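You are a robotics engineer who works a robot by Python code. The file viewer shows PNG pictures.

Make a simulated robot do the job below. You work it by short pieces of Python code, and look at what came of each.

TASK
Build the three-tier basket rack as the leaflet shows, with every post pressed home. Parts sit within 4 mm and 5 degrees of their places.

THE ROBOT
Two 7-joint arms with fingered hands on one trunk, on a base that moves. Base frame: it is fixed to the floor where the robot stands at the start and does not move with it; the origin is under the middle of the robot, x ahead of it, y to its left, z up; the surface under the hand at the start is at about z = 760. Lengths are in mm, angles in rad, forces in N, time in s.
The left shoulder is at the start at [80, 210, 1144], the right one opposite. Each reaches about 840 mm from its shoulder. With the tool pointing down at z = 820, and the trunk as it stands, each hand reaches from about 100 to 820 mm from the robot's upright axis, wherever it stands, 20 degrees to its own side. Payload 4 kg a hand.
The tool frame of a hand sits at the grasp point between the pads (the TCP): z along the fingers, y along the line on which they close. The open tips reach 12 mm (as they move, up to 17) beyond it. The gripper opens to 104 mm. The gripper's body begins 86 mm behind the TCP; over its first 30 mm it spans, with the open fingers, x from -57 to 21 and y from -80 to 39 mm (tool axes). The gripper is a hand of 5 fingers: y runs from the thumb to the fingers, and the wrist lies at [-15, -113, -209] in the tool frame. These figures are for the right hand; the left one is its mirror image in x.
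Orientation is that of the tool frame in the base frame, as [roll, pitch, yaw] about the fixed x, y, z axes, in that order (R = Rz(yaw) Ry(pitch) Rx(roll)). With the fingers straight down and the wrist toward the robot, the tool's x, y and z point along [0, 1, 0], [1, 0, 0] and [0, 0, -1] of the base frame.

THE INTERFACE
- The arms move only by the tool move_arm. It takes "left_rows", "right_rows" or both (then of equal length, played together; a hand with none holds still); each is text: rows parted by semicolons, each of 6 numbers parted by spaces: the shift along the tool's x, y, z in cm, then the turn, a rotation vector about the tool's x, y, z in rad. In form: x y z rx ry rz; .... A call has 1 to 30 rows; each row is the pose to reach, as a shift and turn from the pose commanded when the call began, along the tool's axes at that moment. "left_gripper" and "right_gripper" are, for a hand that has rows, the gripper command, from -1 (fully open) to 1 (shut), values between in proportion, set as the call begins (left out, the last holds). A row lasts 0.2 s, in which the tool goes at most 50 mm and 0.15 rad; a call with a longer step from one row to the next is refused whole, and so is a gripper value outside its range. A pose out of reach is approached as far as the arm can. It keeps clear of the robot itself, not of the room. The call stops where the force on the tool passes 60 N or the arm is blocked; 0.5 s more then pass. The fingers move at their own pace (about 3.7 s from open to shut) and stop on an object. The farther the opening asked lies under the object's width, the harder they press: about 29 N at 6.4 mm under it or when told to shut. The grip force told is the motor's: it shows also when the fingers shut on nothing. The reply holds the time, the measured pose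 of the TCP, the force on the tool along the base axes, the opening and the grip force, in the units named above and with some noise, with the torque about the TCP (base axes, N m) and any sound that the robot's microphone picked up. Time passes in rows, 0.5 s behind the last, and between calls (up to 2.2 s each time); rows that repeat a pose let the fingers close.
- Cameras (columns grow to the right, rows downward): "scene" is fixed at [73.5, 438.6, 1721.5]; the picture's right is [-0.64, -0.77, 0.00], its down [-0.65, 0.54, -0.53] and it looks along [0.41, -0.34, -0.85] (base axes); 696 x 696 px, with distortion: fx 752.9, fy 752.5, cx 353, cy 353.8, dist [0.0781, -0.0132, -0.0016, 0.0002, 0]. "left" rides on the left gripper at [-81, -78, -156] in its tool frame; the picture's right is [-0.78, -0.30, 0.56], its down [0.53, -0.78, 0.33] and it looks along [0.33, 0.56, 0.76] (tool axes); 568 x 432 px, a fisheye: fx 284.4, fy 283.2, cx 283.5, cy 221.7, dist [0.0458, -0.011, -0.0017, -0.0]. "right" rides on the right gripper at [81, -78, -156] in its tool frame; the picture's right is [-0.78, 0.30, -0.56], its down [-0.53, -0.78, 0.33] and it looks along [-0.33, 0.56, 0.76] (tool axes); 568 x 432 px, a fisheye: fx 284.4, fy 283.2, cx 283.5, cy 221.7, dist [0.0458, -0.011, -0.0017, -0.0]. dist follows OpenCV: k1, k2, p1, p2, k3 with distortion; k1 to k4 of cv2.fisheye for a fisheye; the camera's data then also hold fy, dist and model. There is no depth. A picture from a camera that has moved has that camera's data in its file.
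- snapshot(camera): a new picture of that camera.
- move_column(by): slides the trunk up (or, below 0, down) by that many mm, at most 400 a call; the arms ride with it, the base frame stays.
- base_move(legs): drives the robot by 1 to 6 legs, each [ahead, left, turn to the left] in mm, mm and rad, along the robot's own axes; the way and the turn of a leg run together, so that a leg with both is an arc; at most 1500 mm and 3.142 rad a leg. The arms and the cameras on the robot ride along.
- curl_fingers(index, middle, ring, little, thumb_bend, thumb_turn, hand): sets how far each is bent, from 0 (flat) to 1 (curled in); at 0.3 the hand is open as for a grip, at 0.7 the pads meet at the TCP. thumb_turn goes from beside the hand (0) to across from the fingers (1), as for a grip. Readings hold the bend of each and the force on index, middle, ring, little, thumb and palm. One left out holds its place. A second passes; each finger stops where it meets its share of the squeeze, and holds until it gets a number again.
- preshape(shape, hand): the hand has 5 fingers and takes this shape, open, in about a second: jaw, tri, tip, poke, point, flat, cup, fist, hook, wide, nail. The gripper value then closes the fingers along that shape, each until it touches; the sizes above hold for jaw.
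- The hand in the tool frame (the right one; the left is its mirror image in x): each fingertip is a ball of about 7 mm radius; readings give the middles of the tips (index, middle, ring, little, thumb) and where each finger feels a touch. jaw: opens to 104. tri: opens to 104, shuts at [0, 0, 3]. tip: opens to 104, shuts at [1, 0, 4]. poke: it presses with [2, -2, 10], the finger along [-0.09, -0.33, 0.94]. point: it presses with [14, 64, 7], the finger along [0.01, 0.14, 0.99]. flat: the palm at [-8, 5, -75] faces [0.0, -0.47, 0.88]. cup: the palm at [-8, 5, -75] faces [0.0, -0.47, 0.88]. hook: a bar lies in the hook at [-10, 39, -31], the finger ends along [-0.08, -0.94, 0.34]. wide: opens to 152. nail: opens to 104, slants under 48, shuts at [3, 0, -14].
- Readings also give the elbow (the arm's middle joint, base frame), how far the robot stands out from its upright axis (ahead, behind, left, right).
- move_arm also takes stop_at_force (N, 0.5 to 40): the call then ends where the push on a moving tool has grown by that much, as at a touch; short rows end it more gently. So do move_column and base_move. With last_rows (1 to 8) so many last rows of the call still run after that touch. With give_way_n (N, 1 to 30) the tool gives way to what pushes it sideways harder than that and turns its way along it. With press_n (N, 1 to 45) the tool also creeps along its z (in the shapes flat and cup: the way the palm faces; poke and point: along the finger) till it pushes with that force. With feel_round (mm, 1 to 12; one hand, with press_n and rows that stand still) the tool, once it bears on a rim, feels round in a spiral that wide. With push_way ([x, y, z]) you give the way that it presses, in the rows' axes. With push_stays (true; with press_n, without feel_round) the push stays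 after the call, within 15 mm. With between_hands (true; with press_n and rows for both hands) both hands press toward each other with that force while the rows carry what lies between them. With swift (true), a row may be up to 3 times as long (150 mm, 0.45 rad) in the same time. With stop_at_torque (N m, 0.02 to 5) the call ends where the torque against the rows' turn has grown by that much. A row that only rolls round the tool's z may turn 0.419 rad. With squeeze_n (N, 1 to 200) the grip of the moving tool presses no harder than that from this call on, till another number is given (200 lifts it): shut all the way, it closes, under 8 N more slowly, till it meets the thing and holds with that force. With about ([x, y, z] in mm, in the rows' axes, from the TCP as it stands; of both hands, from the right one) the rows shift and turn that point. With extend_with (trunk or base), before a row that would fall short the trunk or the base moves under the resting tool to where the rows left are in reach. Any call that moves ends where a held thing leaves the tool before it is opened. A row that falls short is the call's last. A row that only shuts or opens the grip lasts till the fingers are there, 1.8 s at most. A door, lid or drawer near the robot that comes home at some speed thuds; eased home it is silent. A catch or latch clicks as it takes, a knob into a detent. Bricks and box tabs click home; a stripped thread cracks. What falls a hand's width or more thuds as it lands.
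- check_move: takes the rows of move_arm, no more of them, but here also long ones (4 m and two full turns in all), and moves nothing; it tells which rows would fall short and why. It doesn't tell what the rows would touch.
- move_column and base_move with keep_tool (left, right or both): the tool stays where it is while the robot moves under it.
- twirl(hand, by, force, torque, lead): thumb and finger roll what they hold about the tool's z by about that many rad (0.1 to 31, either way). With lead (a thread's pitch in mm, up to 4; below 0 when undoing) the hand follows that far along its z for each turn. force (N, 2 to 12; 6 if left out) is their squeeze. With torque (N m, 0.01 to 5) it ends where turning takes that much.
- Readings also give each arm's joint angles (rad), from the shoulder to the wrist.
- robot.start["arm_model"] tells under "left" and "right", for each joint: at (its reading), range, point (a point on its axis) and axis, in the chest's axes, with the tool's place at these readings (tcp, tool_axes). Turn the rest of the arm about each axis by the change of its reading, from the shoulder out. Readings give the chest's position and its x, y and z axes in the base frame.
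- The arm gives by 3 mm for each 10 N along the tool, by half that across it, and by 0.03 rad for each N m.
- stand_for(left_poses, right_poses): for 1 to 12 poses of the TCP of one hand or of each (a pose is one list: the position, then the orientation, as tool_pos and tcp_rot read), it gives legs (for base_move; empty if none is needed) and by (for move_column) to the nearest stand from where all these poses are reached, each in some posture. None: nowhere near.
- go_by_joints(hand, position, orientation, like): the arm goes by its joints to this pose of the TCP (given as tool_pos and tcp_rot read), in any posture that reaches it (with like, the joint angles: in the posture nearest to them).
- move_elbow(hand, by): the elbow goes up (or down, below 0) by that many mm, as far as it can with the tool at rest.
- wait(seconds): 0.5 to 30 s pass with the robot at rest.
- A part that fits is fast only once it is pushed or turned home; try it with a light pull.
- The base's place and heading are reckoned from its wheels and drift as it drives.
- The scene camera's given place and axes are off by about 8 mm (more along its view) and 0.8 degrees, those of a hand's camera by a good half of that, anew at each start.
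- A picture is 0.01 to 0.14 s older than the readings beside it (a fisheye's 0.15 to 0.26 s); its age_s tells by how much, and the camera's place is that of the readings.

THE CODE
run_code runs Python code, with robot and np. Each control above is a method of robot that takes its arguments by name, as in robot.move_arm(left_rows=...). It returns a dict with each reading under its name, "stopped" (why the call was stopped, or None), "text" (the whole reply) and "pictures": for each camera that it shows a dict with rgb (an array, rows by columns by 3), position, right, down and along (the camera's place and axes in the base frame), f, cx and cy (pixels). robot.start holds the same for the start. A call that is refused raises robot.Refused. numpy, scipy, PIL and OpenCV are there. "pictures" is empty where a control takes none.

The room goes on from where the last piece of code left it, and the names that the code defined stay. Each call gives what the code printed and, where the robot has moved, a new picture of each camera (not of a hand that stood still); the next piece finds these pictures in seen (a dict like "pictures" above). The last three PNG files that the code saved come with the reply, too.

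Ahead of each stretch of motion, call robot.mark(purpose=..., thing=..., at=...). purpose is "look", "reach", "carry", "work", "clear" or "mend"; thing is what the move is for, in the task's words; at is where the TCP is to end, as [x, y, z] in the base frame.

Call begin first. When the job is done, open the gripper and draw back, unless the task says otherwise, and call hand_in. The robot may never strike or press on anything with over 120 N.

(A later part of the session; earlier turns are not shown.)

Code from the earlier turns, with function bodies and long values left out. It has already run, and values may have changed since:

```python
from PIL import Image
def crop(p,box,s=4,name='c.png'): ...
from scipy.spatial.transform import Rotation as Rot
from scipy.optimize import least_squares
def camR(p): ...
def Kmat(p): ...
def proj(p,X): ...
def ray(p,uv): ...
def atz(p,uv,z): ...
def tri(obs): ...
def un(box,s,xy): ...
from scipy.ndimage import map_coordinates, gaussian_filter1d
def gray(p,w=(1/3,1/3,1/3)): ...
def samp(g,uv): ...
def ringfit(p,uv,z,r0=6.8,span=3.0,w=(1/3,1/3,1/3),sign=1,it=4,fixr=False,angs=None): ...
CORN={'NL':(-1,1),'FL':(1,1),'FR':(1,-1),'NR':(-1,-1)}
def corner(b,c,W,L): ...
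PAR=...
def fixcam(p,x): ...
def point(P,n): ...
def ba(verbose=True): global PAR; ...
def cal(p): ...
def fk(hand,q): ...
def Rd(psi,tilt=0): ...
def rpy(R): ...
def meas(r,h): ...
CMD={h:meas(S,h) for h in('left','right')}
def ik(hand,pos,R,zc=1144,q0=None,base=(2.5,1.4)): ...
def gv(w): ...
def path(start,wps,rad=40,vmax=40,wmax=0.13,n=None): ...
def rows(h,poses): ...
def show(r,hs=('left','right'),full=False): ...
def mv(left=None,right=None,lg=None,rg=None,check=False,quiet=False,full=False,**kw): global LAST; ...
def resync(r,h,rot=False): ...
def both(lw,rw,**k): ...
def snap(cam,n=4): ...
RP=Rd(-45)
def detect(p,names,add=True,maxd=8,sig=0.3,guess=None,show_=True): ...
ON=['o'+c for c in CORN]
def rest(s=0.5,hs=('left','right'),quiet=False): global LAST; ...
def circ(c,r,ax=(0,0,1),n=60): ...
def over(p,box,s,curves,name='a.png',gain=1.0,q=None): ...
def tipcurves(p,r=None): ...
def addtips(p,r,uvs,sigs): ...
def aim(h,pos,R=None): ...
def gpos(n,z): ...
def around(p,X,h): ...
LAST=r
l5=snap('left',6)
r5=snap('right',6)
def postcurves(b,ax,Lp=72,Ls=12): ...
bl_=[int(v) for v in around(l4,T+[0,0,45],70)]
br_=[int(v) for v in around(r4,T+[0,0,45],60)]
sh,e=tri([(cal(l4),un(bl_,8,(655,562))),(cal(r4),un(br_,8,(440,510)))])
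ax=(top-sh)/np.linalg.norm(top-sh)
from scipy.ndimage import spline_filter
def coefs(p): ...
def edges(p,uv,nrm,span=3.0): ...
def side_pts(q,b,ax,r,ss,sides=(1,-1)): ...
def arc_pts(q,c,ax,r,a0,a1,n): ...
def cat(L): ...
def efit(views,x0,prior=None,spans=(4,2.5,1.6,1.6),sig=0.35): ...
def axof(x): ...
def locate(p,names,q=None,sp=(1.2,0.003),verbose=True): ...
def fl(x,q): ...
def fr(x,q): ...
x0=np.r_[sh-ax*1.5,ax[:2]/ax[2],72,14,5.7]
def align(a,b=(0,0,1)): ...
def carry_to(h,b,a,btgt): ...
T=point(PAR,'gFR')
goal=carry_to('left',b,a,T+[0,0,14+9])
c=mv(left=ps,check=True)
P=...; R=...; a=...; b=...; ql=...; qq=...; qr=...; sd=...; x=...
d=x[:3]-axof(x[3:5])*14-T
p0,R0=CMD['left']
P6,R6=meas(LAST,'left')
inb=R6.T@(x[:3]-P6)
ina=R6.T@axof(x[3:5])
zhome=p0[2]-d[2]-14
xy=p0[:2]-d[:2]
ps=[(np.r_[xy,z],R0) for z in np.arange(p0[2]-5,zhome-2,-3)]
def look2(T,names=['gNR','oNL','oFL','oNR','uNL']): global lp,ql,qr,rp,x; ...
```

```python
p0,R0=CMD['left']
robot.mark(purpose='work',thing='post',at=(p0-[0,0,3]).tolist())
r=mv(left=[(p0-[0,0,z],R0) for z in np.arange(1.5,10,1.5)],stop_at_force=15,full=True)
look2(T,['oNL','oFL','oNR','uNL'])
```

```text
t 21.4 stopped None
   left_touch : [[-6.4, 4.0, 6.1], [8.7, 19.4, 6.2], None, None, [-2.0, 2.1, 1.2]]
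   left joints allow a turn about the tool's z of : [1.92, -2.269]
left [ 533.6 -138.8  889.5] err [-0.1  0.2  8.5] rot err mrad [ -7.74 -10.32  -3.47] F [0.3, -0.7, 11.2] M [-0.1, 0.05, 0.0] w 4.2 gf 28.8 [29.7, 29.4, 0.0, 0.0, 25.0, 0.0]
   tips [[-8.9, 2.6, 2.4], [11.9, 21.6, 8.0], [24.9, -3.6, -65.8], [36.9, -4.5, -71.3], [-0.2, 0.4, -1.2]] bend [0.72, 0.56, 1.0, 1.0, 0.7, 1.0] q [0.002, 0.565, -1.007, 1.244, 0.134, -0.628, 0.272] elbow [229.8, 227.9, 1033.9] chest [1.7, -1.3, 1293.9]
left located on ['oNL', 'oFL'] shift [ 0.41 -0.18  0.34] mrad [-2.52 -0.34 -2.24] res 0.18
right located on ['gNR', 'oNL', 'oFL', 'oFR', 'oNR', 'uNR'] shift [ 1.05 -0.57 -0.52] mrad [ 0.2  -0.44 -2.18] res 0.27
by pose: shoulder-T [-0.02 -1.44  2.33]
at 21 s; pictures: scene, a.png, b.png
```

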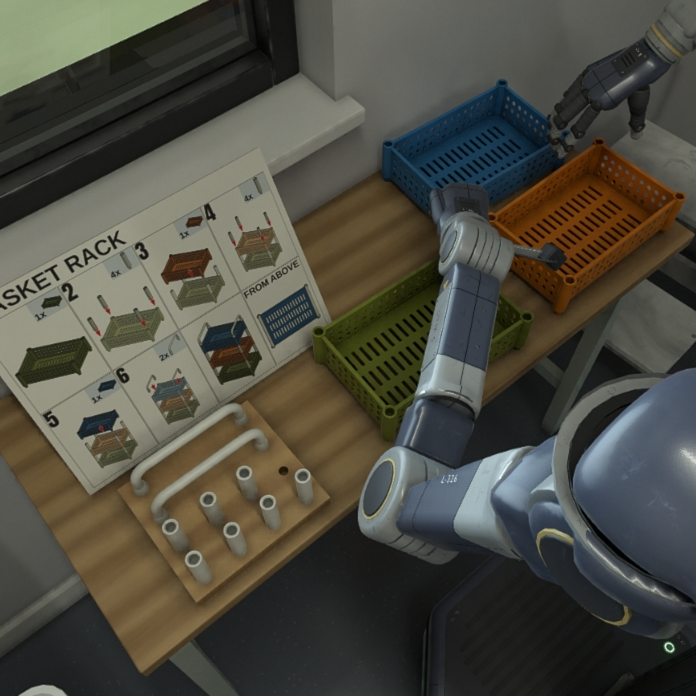

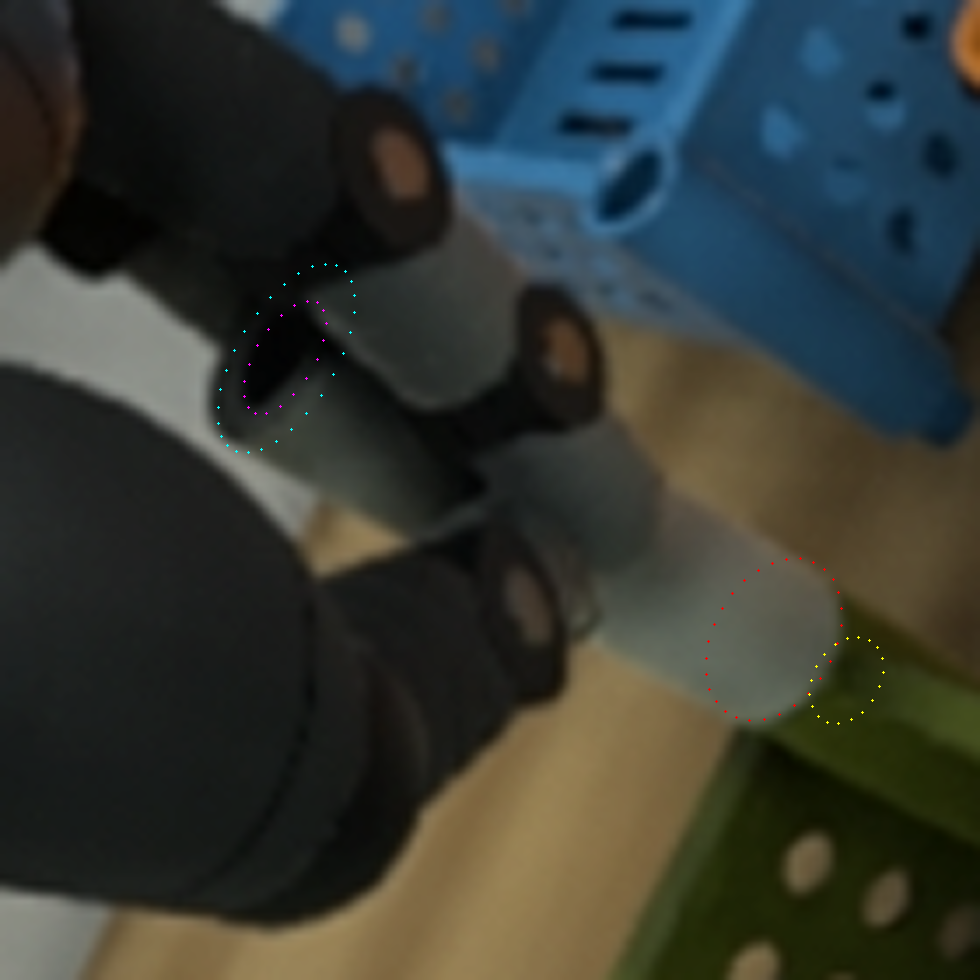

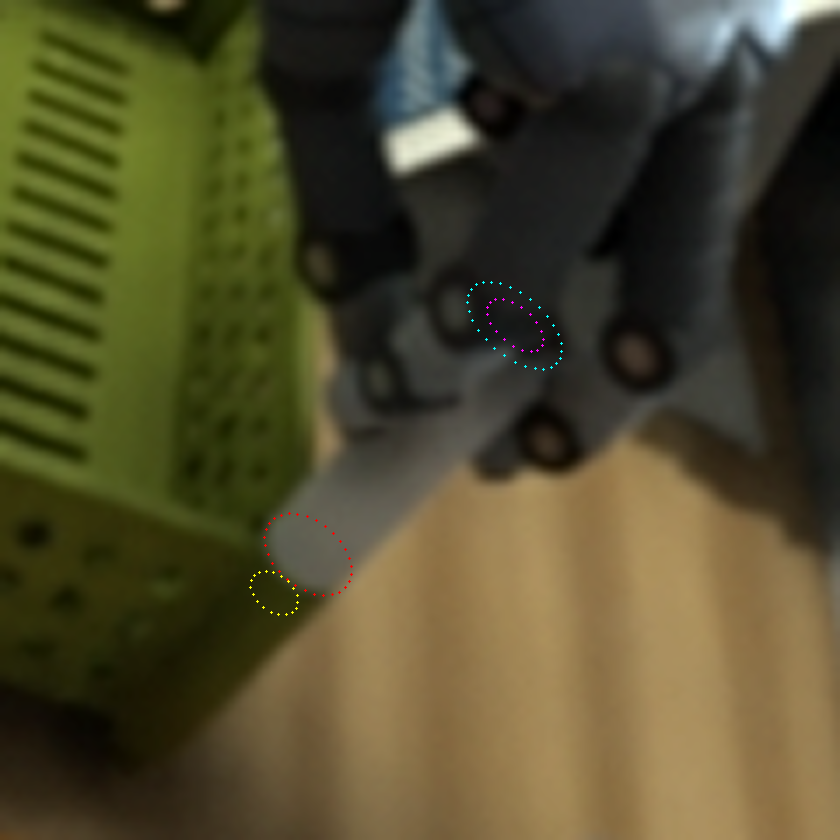

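```python
p1,R0=CMD['left']
r=mv(left=[(p1-[0,0,z],R0) for z in (2.5,5,7)],full=True)
ra=snap('right',6); sa=snap('scene',6)
robot.mark(purpose='work',thing='post',at=(p0+[0,0,4]).tolist())
r=mv(left=[(p0+[0,0,z],R0) for z in (-7,0,2.5,4.5,4.5,4.5)],full=True)
look2(T,['oNL','oFL','oNR','uNL'])
sb=snap('scene',6)
for p in(sa,sb): detect(p,['gNR','gFL'],add=False)
for p in(ra,rp): detect(p,['gNR','oNL','oFL'],add=False)
A=over(ra,(215,95,295,175),7,[],None,2.2); B=over(rp,(215,95,295,175),7,[],None,2.2); Image.fromarray(np.hstack([A,B])).save('c.png')
```

```text
t 22.5 stopped None
   left_touch : [[-6.1, 14.3, -11.5], [8.2, 19.8, 7.6], None, None, [-2.3, 5.1, 0.1]]
   left joints allow a turn about the tool's z of : [1.92, -2.269]
left [ 535.6 -138.4  887.2] err [ 1.9  0.6 13.2] rot err mrad [-13.08 -23.1   -0.98] F [0.4, 2.1, 18.9] M [-0.1, -0.3, 0.03] w 5.4 gf 28.9 [0.6, 24.9, 0.0, 0.0, 34.5, 0.0]
   tips [[-10.3, 0.7, 1.3], [9.8, 23.7, 7.7], [24.9, -3.6, -65.8], [36.9, -4.5, -71.3], [-1.4, 1.5, -1.9]] bend [0.72, 0.56, 1.0, 1.0, 0.7, 1.0] q [0.0, 0.559, -1.004, 1.232, 0.119, -0.604, 0.274] elbow [231.6, 225.5, 1033.9] chest [0.7, -0.7, 1294.7]
t 24.2 stopped None
   left_mean force : [-0.16, 0.11, -0.53]
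   left_touch : [[-9.4, 16.0, -13.0], [8.3, 25.2, -12.0], None, None, [-1.4, 7.4, -0.9]]
   right_mean force : [0.09, 0.24, -0.08]
   left joints allow a turn about the tool's z of : [1.92, -2.269]
left [ 533.4 -137.4  895.8] err [-0.3  1.6  1.3] rot err mrad [ 0.52 -0.34  2.97] F [-0.1, 0.6, 0.3] M [0.0, 0.22, 0.05] w 3.7 gf 28.8 [4.3, 15.6, 0.0, 0.1, 18.3, 0.0]
   tips [[-11.0, -0.8, 1.0], [12.0, 9.2, 2.3], [24.9, -3.6, -65.8], [36.9, -4.5, -71.3], [-1.1, 3.7, -2.8]] bend [0.72, 0.69, 1.0, 1.0, 0.73, 1.0] q [0.003, 0.569, -1.002, 1.269, 0.145, -0.668, 0.264] elbow [233.2, 225.9, 1034.8] chest [3.2, -1.8, 1293.6]
left located on ['oNL', 'oFL', 'oNR'] shift [ 0.17 -0.93 -0.17] mrad [-4.   -0.09 -1.4 ] res 0.18
right located on ['oNL', 'oFL', 'oFR', 'oNR', 'uNR'] shift [ 0.03  0.27 -1.37] mrad [-0.22 -0.34 -1.22] res 0.21
by pose: shoulder-T [-0.61  0.39  8.46]
gNR scene [526.82 315.36] d [ 0.27 -1.46] r 6.02 rms 0.22 in 1.00 xy [ 385.74 -141.41] OK
gFL scene [318.53 330.06] d [ 0.46 -2.1 ] r 6.19 rms 0.37 in 1.00 xy [555.99 101.95] OK
gNR scene [528.85 314.79] d [ 2.29 -2.03] r 6.05 rms 0.26 in 1.00 xy [ 384.6  -144.31] OK
gFL scene [318.82 332.39] d [0.75 0.24] r 9.57 rms 1.00 in 0.71 xy [552.63 104.09] rej
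gNR right [151.33  95.82] d [ 0.47 -0.59] r 5.57 rms 0.30 in 1.00 xy [ 384.58 -138.08] OK
oNL right [139.38 159.76] d [-0.16 -1.05] r 5.91 rms 0.18 in 1.00 xy [ 389.41 -233.23] OK
oFL right [268.6  188.89] d [-0.03 -0.96] r 5.77 rms 0.29 in 1.00 xy [ 549.81 -231.48] OK
gNR right [149.05  97.6 ] d [-0.92  2.24] r 5.96 rms 0.76 in 0.60 xy [ 383.94 -143.42] rej
oNL right [138.62 158.58] d [ 0.23 -0.9 ] r 6.43 rms 0.37 in 1.00 xy [ 389.85 -233.31] OK
oFL right [268.14 188.34] d [ 0.68 -0.31] r 5.62 rms 0.30 in 1.00 xy [ 550.83 -232.17] OK
at 24 s; pictures: scene, left, a.png, b.png, c.png
```

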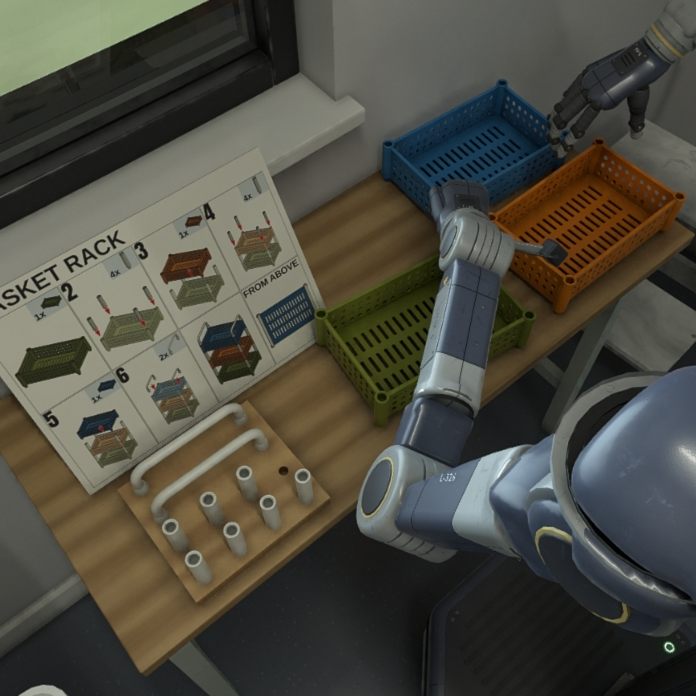

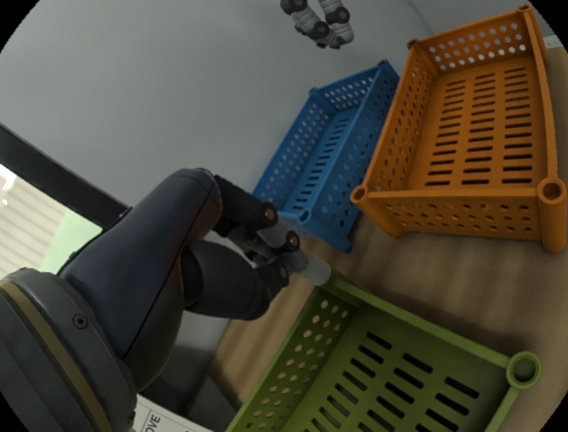

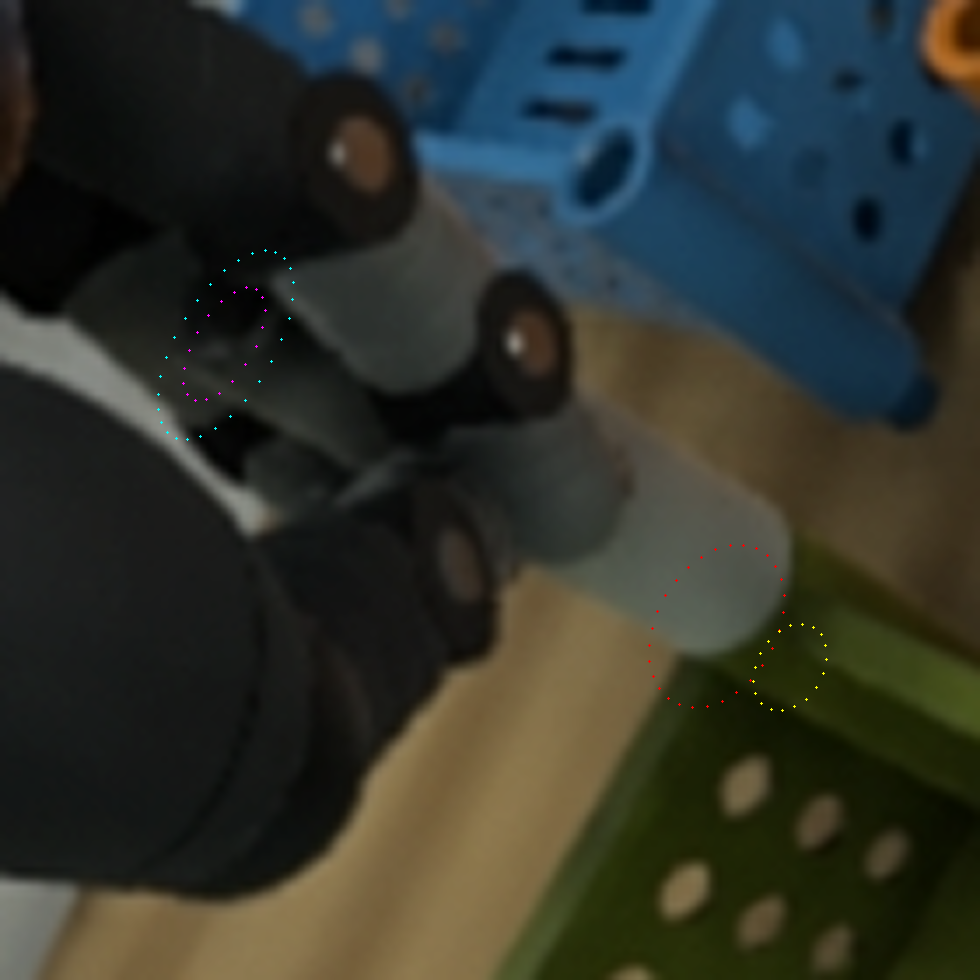

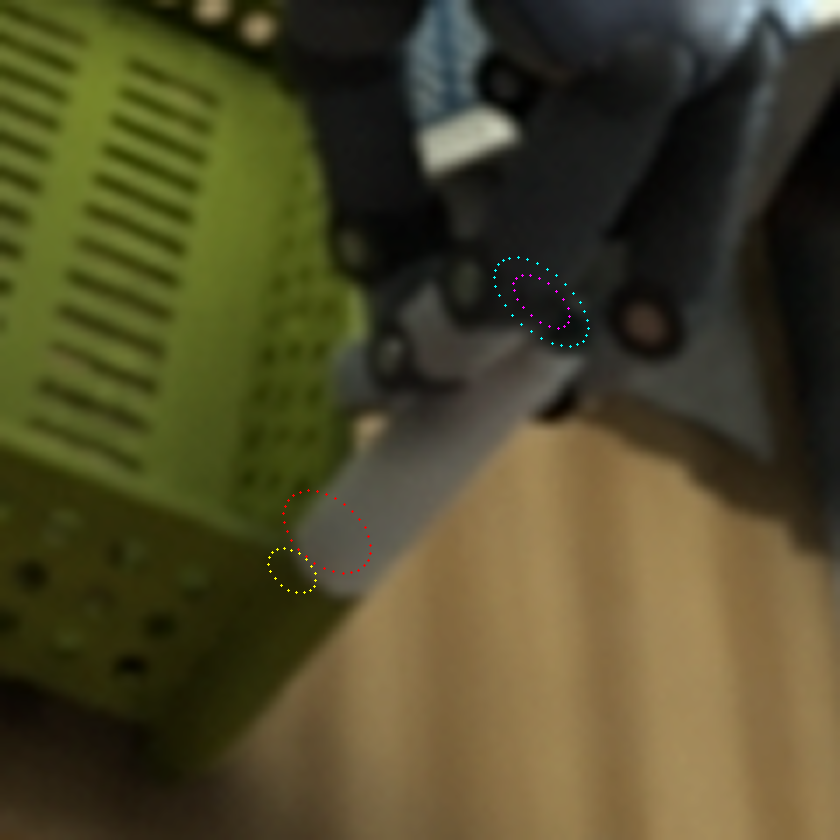

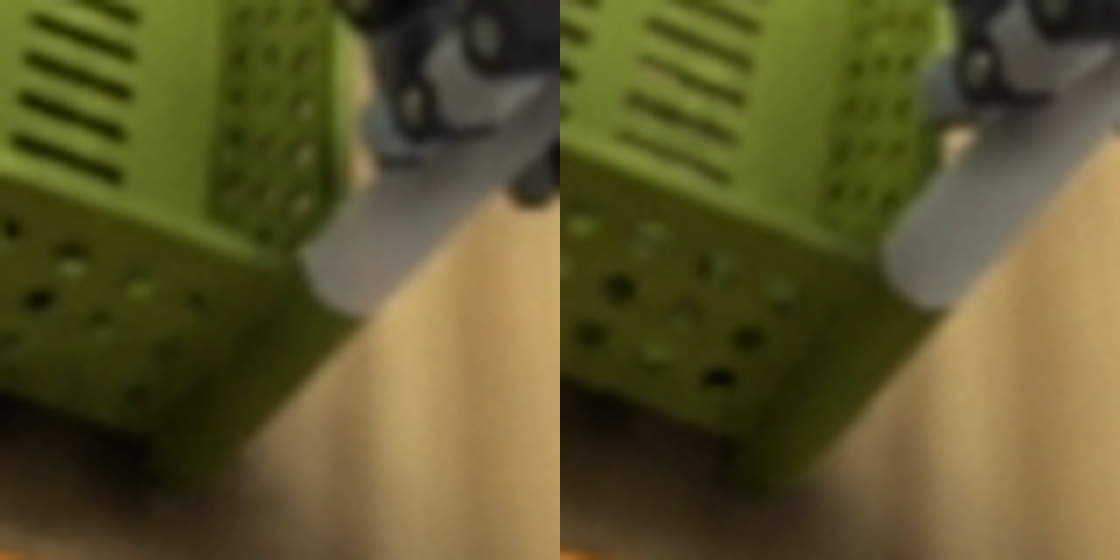

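```python
def bpts(x,names,dz=0):
    R=Rot.from_rotvec(x[3:6]).as_matrix(); W,L=PAR['WL']
    return np.array([x[:3]+R@[CORN[c][0]*W/2,CORN[c][1]*L/2,dz] for c in names])
qs=cal(sb); O=[]
for c,uv,z in[('FL',(321,314),875),('NL',(381,397),875),('NR',(529,315),845)]:
    f=ringfit(qs,uv,z,r0=6.2); print(c,f); O.append((qs,c,f[0]))
O.append((ql,'NR',np.array([524.,369.])))
O.append((qr,'FR',un([int(v) for v in around(rp,T+[0,0,45],60)],7,(337,556))))
O.append((ql,'FR',un([int(v) for v in around(lp,T+[0,0,45],70)],7,(724,573))))
f=lambda x:np.concatenate([proj(q,bpts(x,[c]))[0]-uv for q,c,uv in O])
s=least_squares(f,np.r_[PAR['g'][:2],860,0.1,0,PAR['g'][2]],x_scale='jac'); xb=s.x
print(xb[:3],np.degrees(xb[3:]),f(xb)); print(bpts(xb,CORN)); print(bpts(xb,CORN,-82))
crop(rp,(100,0,330,200),5,'a.png')
```

```text
FL (array([320.62, 313.74]), np.float64(6.025213544767204), np.float64(0.3611548595759888), np.float64(1.0))
NL (array([381.25, 396.84]), np.float64(6.088500579738473), np.float64(0.44178776359920324), np.float64(1.0))
NR (array([528.84, 314.79]), np.float64(6.043861921563175), np.float64(0.2560865569192679), np.float64(1.0))
[477.81 -16.94 859.76] [ 2.92 -0.02 -6.11] [-7.5  -0.47 -3.28  0.2  -4.59  0.16  4.51 -3.81 -0.53 -1.31 -0.29  1.46]
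[[ 411.58  115.8   866.31]
 [ 570.66   98.78  865.93]
 [ 544.03 -149.68  853.2 ]
 [ 384.96 -132.65  853.58]]
[[ 411.83  119.97  784.42]
 [ 570.9   102.95  784.03]
 [ 544.28 -145.51  771.3 ]
 [ 385.2  -128.48  771.69]]
at 24 s; pictures: a.png
```

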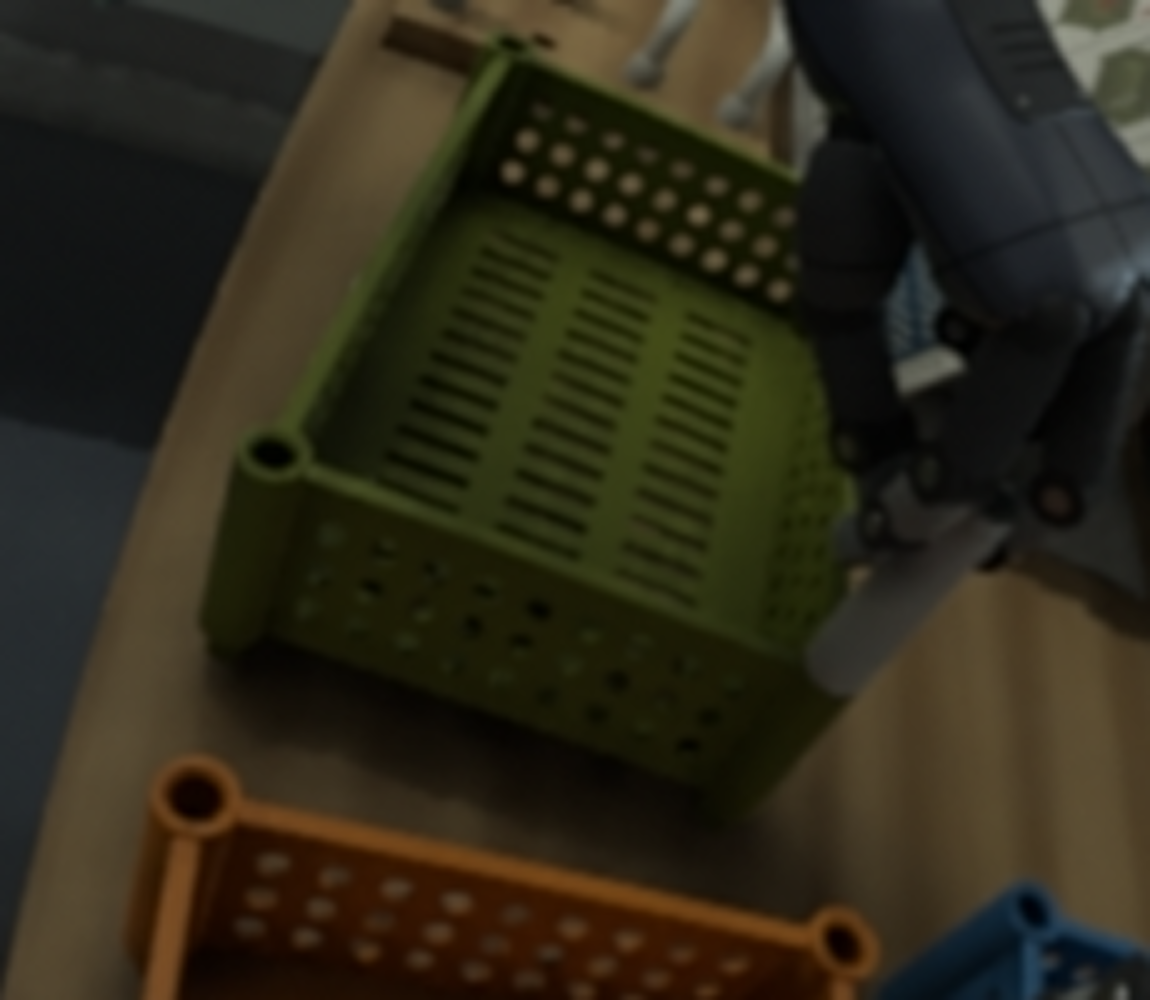

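```python
r=robot.wait(seconds=0.5); LAST=r; show(r,['left'],True)
sb=snap('scene',6); lp=snap('left'); rp=snap('right')
detect(sb,['oNL','oNR','oFR','uFL','uFR','p_n0','p_n1'],add=False)
Image.fromarray(np.hstack([lp['rgb'],rp['rgb']])).save('a.png')
```

```text
t 24.9 stopped None
   left_mean force : [0.03, -0.06, 0.06]
   right_mean force : [0.07, -0.35, -0.18]
left [ 533.6 -137.3  895.8] err [-0.1  1.7  1.3] rot err mrad [ 0.61 -4.57  0.63] F [-0.2, -0.4, -0.5] M [0.01, 0.02, -0.01] w 0.0 gf 27.0 [0.0, 0.0, 0.0, 0.0, 0.0, 0.0]
   tips [[-6.8, -1.2, 1.1], [10.2, -6.7, -3.7], [24.9, -3.6, -65.8], [36.9, -4.5, -71.3], [0.4, 10.6, -5.7]] bend [0.73, 0.75, 1.0, 1.0, 0.8, 1.0] q [0.005, 0.567, -1.004, 1.269, 0.145, -0.665, 0.26] elbow [232.7, 228.4, 1036.8] chest [3.3, -1.8, 1293.6]
oNL scene [569.32 279.86] d [-0.16 -0.06] r 6.29 rms 0.20 in 1.00 xy [ 390.03 -234.37] OK
oNR scene [679.06 195.81] d [-0.   -0.06] r 6.14 rms 0.31 in 1.00 xy [ 392.38 -484.75] OK
oFR scene [598.81 141.46] d [ 0.11 -0.01] r 5.90 rms 0.44 in 1.00 xy [ 552.18 -483.21] OK
uFL scene [388.   143.63] d [0.08 0.04] r 5.86 rms 0.23 in 1.00 xy [ 773.5  -216.64] OK
uFR scene [501.78  82.54] d [-0.03 -0.01] r 5.77 rms 0.34 in 1.00 xy [ 757.95 -466.27] OK
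p_n0 scene [302.28 475.95] d [0.01 0.04] r 6.53 rms 0.50 in 1.00 xy [392.09 256.09] OK
p_n1 scene [267.45 502.49] d [-0.1   0.04] r 6.36 rms 0.17 in 1.00 xy [391.9  309.62] OK
at 25 s; pictures: scene, a.png
```

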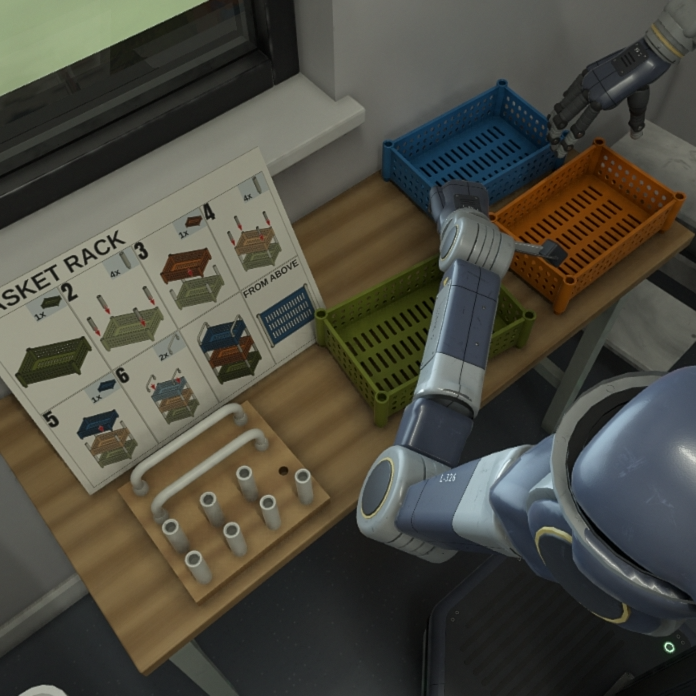

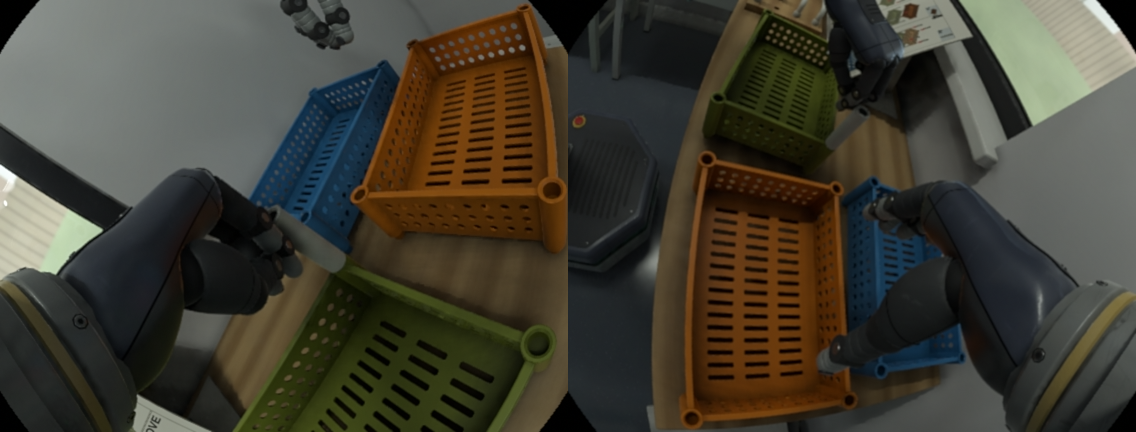

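```python
p0,R0=CMD['left']
robot.mark(purpose='clear',thing='post',at=(p0+[-15,20,55]).tolist())
r=mv(left=path(CMD['left'],[(p0+[-15,20,55],R0)],vmax=30))
g=gpos('p_f1',832)
robot.mark(purpose='reach',thing='post',at=g.tolist())
ps=path(CMD['left'],[(np.r_[g[0]+10,g[1]-60,935],RP),(np.r_[g[:2],872],RP)],rad=50)
r=mv(left=ps+[ps[-1]]*2,lg=gv(40),full=True)
lp=snap('left'); rp=snap('right'); sp=snap('scene',6)
PAR['g1']=np.array([485,-22,-0.16])
detect(sp,['g1NL','g1FL','g1NR'],guess={'g1FL':(320.6,313.7),'g1NL':(381.2,396.8),'g1NR':(528.8,314.8)})
ba(False); print(PAR['g1'])
detect(rp,['g1NL','g1FL','g1NR']+ON+['uNR']); detect(lp,['g1NL','g1FL','p_f1','p_f2','p_n0','p_n2','p_f3'])
ba()
```

```text
t 25.5 stopped stopped in row 1 (left hand): the held thing left the tool; the commanded pose is now the measured one
   left joints allow a turn about the tool's z of : [2.094, -2.443]
   stopped in row 1 (left hand) : the held thing left the tool; the commanded pose is now the measured one
left [ 532.4 -135.3  902.6] err [ 13.7 -16.3 -46.9] rot err mrad [ 1.99 -3.14 -2.14] F [0.3, 0.4, 0.7] M [-0.03, -0.03, -0.01] w 0.0 gf 3.1 [0.0, 0.1, 0.0, 0.0, 0.0, 0.0]
t 29.0 stopped None
   left_mean force : [0.15, 0.42, -0.02]
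   right_mean force : [-0.52, -0.33, 0.26]
   left joints allow a turn about the tool's z of : [2.443, -2.618]
left [444.9 309.8 871.3] err [ 1.91  0.14 -0.7 ] rot err mrad [ 2.4  -7.49 -3.41] F [-0.2, -0.2, -0.6] M [0.01, 0.01, 0.0] w 38.8 gf 0.2 [0.0, 0.1, 0.0, 0.0, 0.0, 0.0]
   tips [[-8.4, 26.9, 4.0], [9.1, 26.4, 3.8], [24.9, -6.7, -54.7], [36.5, -8.7, -62.2], [-0.2, -28.0, 3.4]] bend [0.54, 0.55, 0.95, 0.96, 0.55, 1.0] q [1.318, 0.4, -0.981, 1.513, 0.911, -1.428, -1.105] elbow [91.1, 316.7, 1010.4] chest [1.1, 0.7, 1292.8]
g1NL scene [381.17 396.81] d [ 9.72 -0.41] r 6.41 rms 0.44 in 1.00 xy [418.13 103.84] OK
g1FL scene [320.61 313.74] d [6.9  1.07] r 6.24 rms 0.37 in 1.00 xy [576.12  82.3 ] OK
g1NR scene [528.8  314.78] d [ 6.43 -3.65] r 6.07 rms 0.25 in 1.00 xy [ 384.66 -144.27] OK
rms 0.44
[480.55 -30.94  -0.13]
g1NL right [200.1   11.65] d [ 0.25 -1.09] r 4.78 rms 0.35 in 1.00 xy [417.82 108.14] rej
g1FL right [275.36  49.6 ] d [ 0.59 -1.29] r 5.20 rms 0.60 in 1.00 xy [578.15  88.16] rej
g1NR right [149.41  97.44] d [-0.09 -0.96] r 5.91 rms 0.43 in 1.00 xy [ 384.11 -142.68] OK
oNL right [138.34 159.14] d [-0.21 -0.67] r 6.19 rms 0.24 in 1.00 xy [ 389.47 -233.69] OK
oFL right [268.16 188.52] d [ 0.55 -0.42] r 5.79 rms 0.27 in 1.00 xy [ 550.65 -232.05] OK
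oFR right [280.85 400.36] d [0.28 0.81] r 5.95 rms 0.11 in 1.00 xy [ 552.58 -484.02] OK
oNR right [123.35 418.73] d [-0.25  0.75] r 6.22 rms 0.12 in 1.00 xy [ 392.06 -485.33] OK
uNR right [312.74 370.75] d [0.52 0.61] r 5.99 rms 0.20 in 1.00 xy [ 598.99 -457.05] OK
g1NL left [396.62  63.63] d [-0.79  0.38] r 5.83 rms 0.31 in 1.00 xy [418.71 104.16] OK
g1FL left [277.28  70.34] d [-0.95  0.51] r 5.40 rms 0.50 in 1.00 xy [577.9  82.9] OK
p_f1 left [300.42 272.95] d [-1.44  0.32] r 6.05 rms 0.49 in 1.00 xy [443.38 310.02] OK
p_f2 left [275.92 341.52] d [-1.61  0.28] r 5.92 rms 0.45 in 0.73 xy [443.31 363.85] OK
p_n0 left [386.79 215.24] d [-1.25  0.36] r 6.17 rms 0.19 in 1.00 xy [392.99 256.45] OK
p_n2 left [334.63 371.66] d [-2.03  0.31] r 6.12 rms 0.37 in 1.00 xy [392.98 363.59] OK
p_f3 left [252.73 402.82] d [-1.71  0.39] r 6.05 rms 0.12 in 1.00 xy [443.3  417.42] OK
rms 0.45
scene [ 4.38 -3.54 -9.56 -8.32 -4.19  2.21] +- [1.86 1.59 1.6  1.4  1.77 1.08]
left [ 1.59  0.72 -1.51 -6.94 -4.33  5.25] +- [0.61 0.63 1.11 1.75 1.58 1.26]
right [-3.45 -4.06 -7.02  4.42 -2.56 -2.59] +- [1.01 0.92 1.21 2.08 2.47 1.32]
WL [159.97 250.25] +- [0.23 0.31]
zb [843.63] +- [1.15]
zp [853.82] +- [1.29]
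g [469.07 -17.43 -38.48] +- [0.57 0.46 1.3 ]
o [ 470.98 -358.85    9.2 ] +- [0.62 0.57 1.32]
u [ 685.94 -336.66  -63.3 ] +- [0.73 0.63 1.96]
bNR [372.87 230.59 778.9 ] +- [0.96 0.71 3.44]
bFR [563.2  230.71 778.9 ] +- [2.12 1.14 3.45]
p_n0 [392.42 256.05] +- [0.68 0.49]
p_f0 [442.37 256.  ] +- [0.76 0.48]
p_n1 [392.2 309.5] +- [0.69 0.49]
p_f1 [442.6  309.43] +- [0.76 0.49]
p_n2 [392.29 362.86] +- [0.72 0.53]
p_f2 [442.41 363.02] +- [0.76 0.54]
p_n3 [392.07 416.19] +- [0.77 0.61]
p_f3 [442.45 416.29] +- [0.8 0.6]
g1 [ 480.56  -30.86 -134.58] +- [0.6  0.51 1.72]
at 29 s; pictures: scene, left
```

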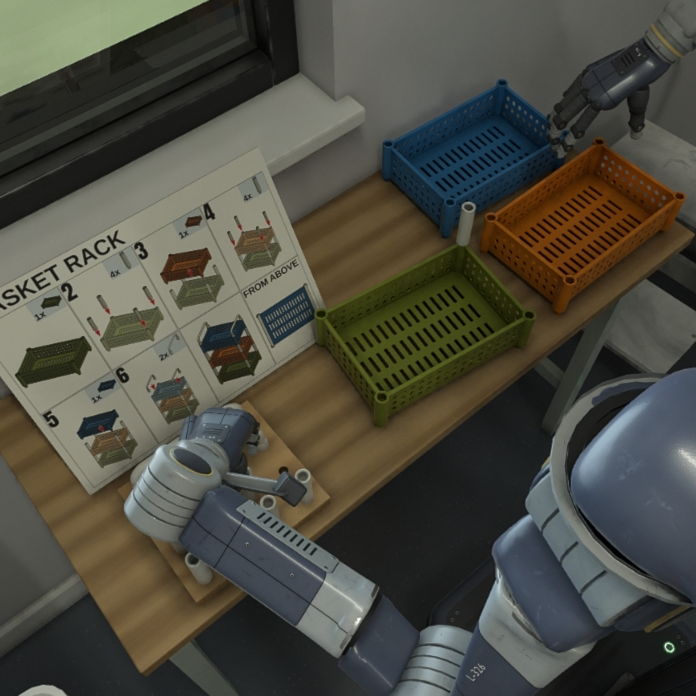

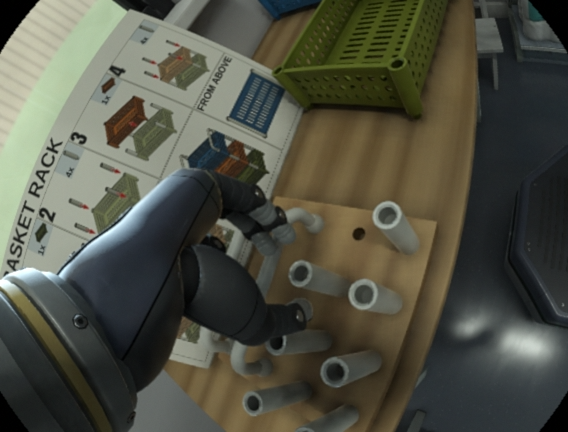

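```python
def sync(h):
    CMD[h]=meas(LAST,h)   # in free air: plan from the measured pose
def truepose(p,q):
    """TCP pose in the map, from the located camera"""
    P,R=p['tcp']; q0=cal(p); dR=camR(q)@camR(q0).T
    return q['position']+dR@(P-q0['position']),dR@R
OFF=np.array([0.0,0.2,0])
ql=locate(lp,['p_f1','p_f2','p_n0','p_n2','p_f3','g1NL'])
Pt,Rt=truepose(lp,ql); sync('left'); dd=CMD['left'][0]-Pt; print(dd)
g=gpos('p_f1',832)+dd
r=mv(left=path(CMD['left'],[(np.r_[g[:2],860],RP),(g,RP)],vmax=22)+[(g,RP)],full=False)
lp=snap('left'); ql=locate(lp,['p_f1','p_n0','p_n1','p_n2','p_f3','g1NL']); Pt,Rt=truepose(lp,ql)
print('post in tool',Rt.T@(np.r_[PAR['p_f1'],Pt[2]-3]-Pt))
```

```text
left located on ['p_f1', 'p_f2', 'p_n0', 'p_n2', 'p_f3', 'g1NL'] shift [-0.36 -0.25 -0.41] mrad [ 0.42  0.77 -1.05] res 0.09
[0.48 0.39 0.5 ]
t 29.9 stopped None
   left joints allow a turn about the tool's z of : [2.443, -2.967]
left [441.2 310.5 834.7] err [-1.73  0.55  2.2 ] rot err mrad [-0.3   5.37  3.59] F [-0.2, 0.4, -0.5] M [0.01, 0.0, 0.01] w 38.8 gf 0.0 [0.1, 0.0, 0.1, 0.0, 0.0, 0.0]
left located on ['p_f1', 'p_n0', 'p_n1', 'p_n2', 'p_f3', 'g1NL'] shift [-1.45 -0.31  4.24] mrad [ 0.94 -0.57  0.26] res 0.33
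post in tool [1.47 2.37 2.99]
at 30 s; pictures: scene, left
```

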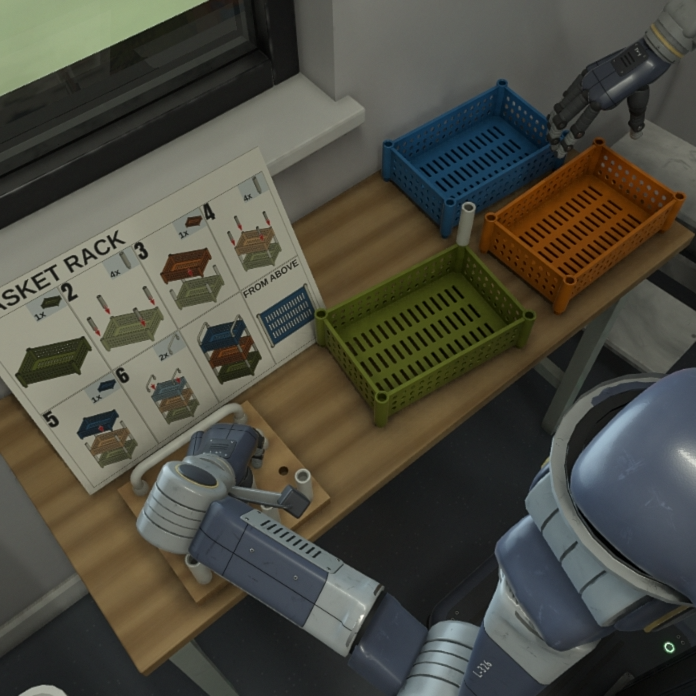

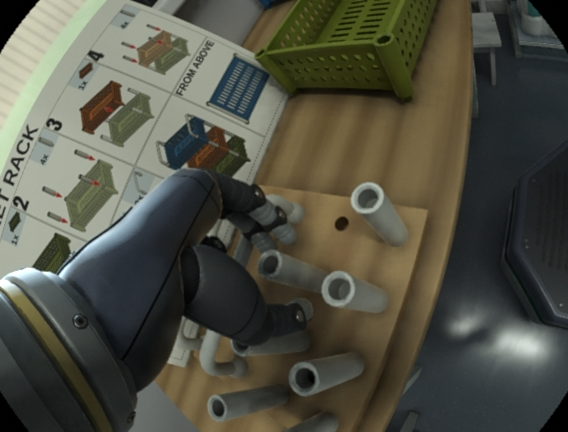

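```python
rest(0.5,quiet=True)
lp=snap('left'); ql=locate(lp,['p_f1','p_n0','p_n1','p_n2','p_f3','g1NL']); Pt,Rt=truepose(lp,ql)
print('post in tool',Rt.T@(np.r_[PAR['p_f1'],Pt[2]-3]-Pt),Pt)
d=gpos('p_f1',0)[:2]-Pt[:2]; print(d)
a=(CMD['left'][0]+np.r_[d*0.8,0],RP)
r=mv(left=[a]*5,lg=gv(13),squeeze_n=12,full=True)
r=rest(1.0,['left']); print(r['left_fingertips'])
```

```text
left located on ['p_f1', 'p_n0', 'p_n1', 'p_n2', 'p_f3', 'g1NL'] shift [-1.24 -0.52 -1.13] mrad [-0.46  0.51  0.46] res 0.66
post in tool [1.63 2.94 2.98] [439.38 310.34 833.21]
[ 3.08 -0.77]
t 31.9 stopped None
   left_mean force : [-0.01, -0.16, -0.02]
   left_touch : [[-6.3, 8.6, 3.7], [5.4, 7.7, 3.1], None, None, [-0.1, -9.1, 2.3]]
   right_mean force : [-0.03, -0.25, 0.16]
   left joints allow a turn about the tool's z of : [2.443, -2.967]
left [443.  309.1 832.4] err [-2.4  -0.24 -0.1 ] rot err mrad [0.41 4.66 3.6 ] F [0.8, -0.4, 0.1] M [-0.06, 0.0, -0.01] w 14.1 gf 3.6 [2.4, 1.1, 0.0, 0.0, 3.7, 0.1]
   tips [[-9.0, 11.3, 4.1], [9.2, 13.1, 2.8], [25.2, -6.5, -60.8], [35.6, -7.8, -66.3], [-0.5, -14.1, 3.2]] bend [0.66, 0.66, 0.98, 0.99, 0.64, 1.0] q [1.309, 0.361, -0.984, 1.419, 0.887, -1.353, -1.171] elbow [90.4, 306.4, 1006.8] chest [1.3, 0.8, 1292.8]
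t 32.9 stopped None
   left_mean force : [0.0, 0.08, -0.17]
   left_touch : [[-5.9, 7.5, 4.2], [5.6, 7.2, 4.2], None, None, [0.1, -8.9, 2.4]]
   right_mean force : [0.23, -0.33, 0.33]
left [443.  309.1 832.5] err [-2.4  -0.24  0.  ] rot err mrad [0.41 4.66 3.6 ] F [0.0, 0.3, 0.5] M [-0.01, 0.02, 0.0] w 13.5 gf 2.8 [2.1, 0.9, 0.0, 0.0, 2.9, 0.0]
[[-9.0, 11.3, 4.1], [9.3, 12.3, 4.4], [25.6, -6.3, -62.2], [37.6, -7.0, -66.9], [-0.5, -14.1, 3.2]]
at 33 s; pictures: scene, left
```

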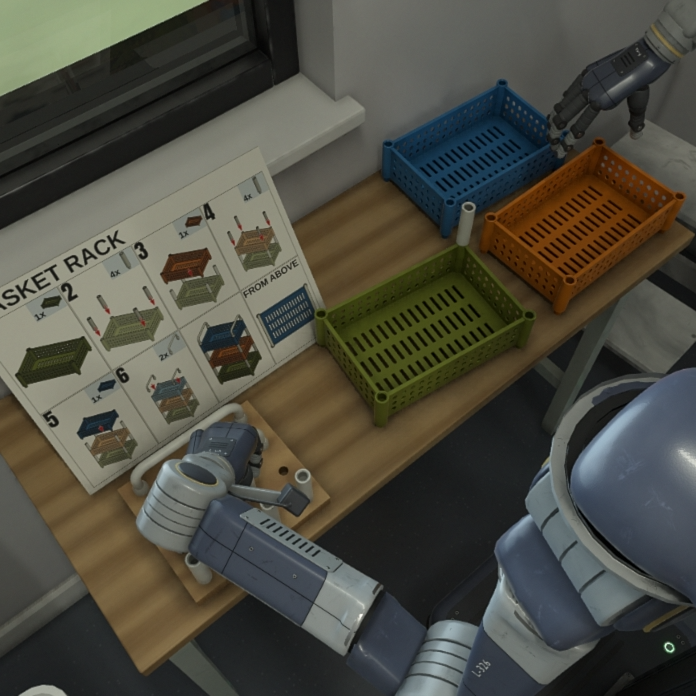

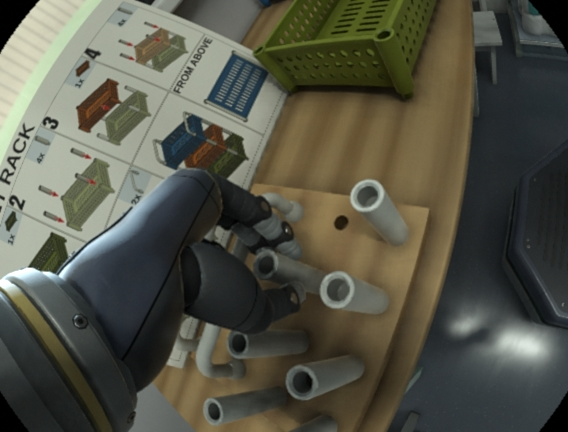

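```python
a=CMD['left']
r=mv(left=[a]*3,lg=gv(9.5),squeeze_n=8,full=True)
T=point(PAR,'g1NR'); print(T)
robot.mark(purpose='carry',thing='post',at=[T[0],T[1],895])
p0=CMD['left'][0]
r=mv(left=[(p0+[0,0,z],RP) for z in(6,16,30,50)],full=True)
```

```text
t 33.6 stopped None
   left_mean force : [0.21, -0.27, 0.11]
   left_touch : [[-5.2, 8.0, 4.0], [6.3, 7.6, 3.1], None, None, [0.8, -8.7, 3.5]]
   right_mean force : [0.17, 0.12, -0.06]
   left joints allow a turn about the tool's z of : [2.443, -2.967]
left [443.  309.  832.5] err [-2.4  -0.34  0.  ] rot err mrad [-0.3   3.95  3.6 ] F [1.3, -0.3, -0.4] M [0.02, -0.02, 0.04] w 12.8 gf 5.4 [3.1, 1.9, 0.0, 0.1, 4.7, 0.0]
   tips [[-9.0, 11.3, 4.1], [9.0, 13.5, 3.1], [25.2, -4.1, -65.0], [37.6, -6.0, -69.2], [-0.5, -14.1, 3.2]] bend [0.65, 0.66, 1.0, 1.0, 0.64, 1.0] q [1.309, 0.361, -0.984, 1.419, 0.887, -1.353, -1.171] elbow [90.4, 306.4, 1006.8] chest [1.3, 0.7, 1292.8]
[ 384.51 -144.12  843.63]
t 34.9 stopped None
   left_touch : [[-6.3, 8.3, 4.1], [6.4, 7.7, 2.8], None, None, [-0.2, -9.1, 3.1]]
   left joints allow a turn about the tool's z of : [2.618, -2.443]
left [444.1 309.8 884.6] err [-1.3   0.46  2.1 ] rot err mrad [0.41 4.66 3.6 ] F [-0.3, -0.3, -0.2] M [0.01, 0.02, 0.02] w 12.7 gf 5.9 [3.1, 2.1, 0.1, 0.0, 4.8, 0.0]
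   tips [[-9.0, 11.3, 4.1], [9.0, 13.5, 3.1], [25.2, -4.1, -65.0], [37.6, -6.0, -69.2], [-0.5, -14.1, 3.2]] bend [0.65, 0.66, 1.0, 1.0, 0.64, 1.0] q [1.309, 0.421, -0.984, 1.546, 0.915, -1.454, -1.045] elbow [93.0, 321.7, 1017.2] chest [1.2, 0.7, 1293.2]
at 35 s; pictures: scene, left
```

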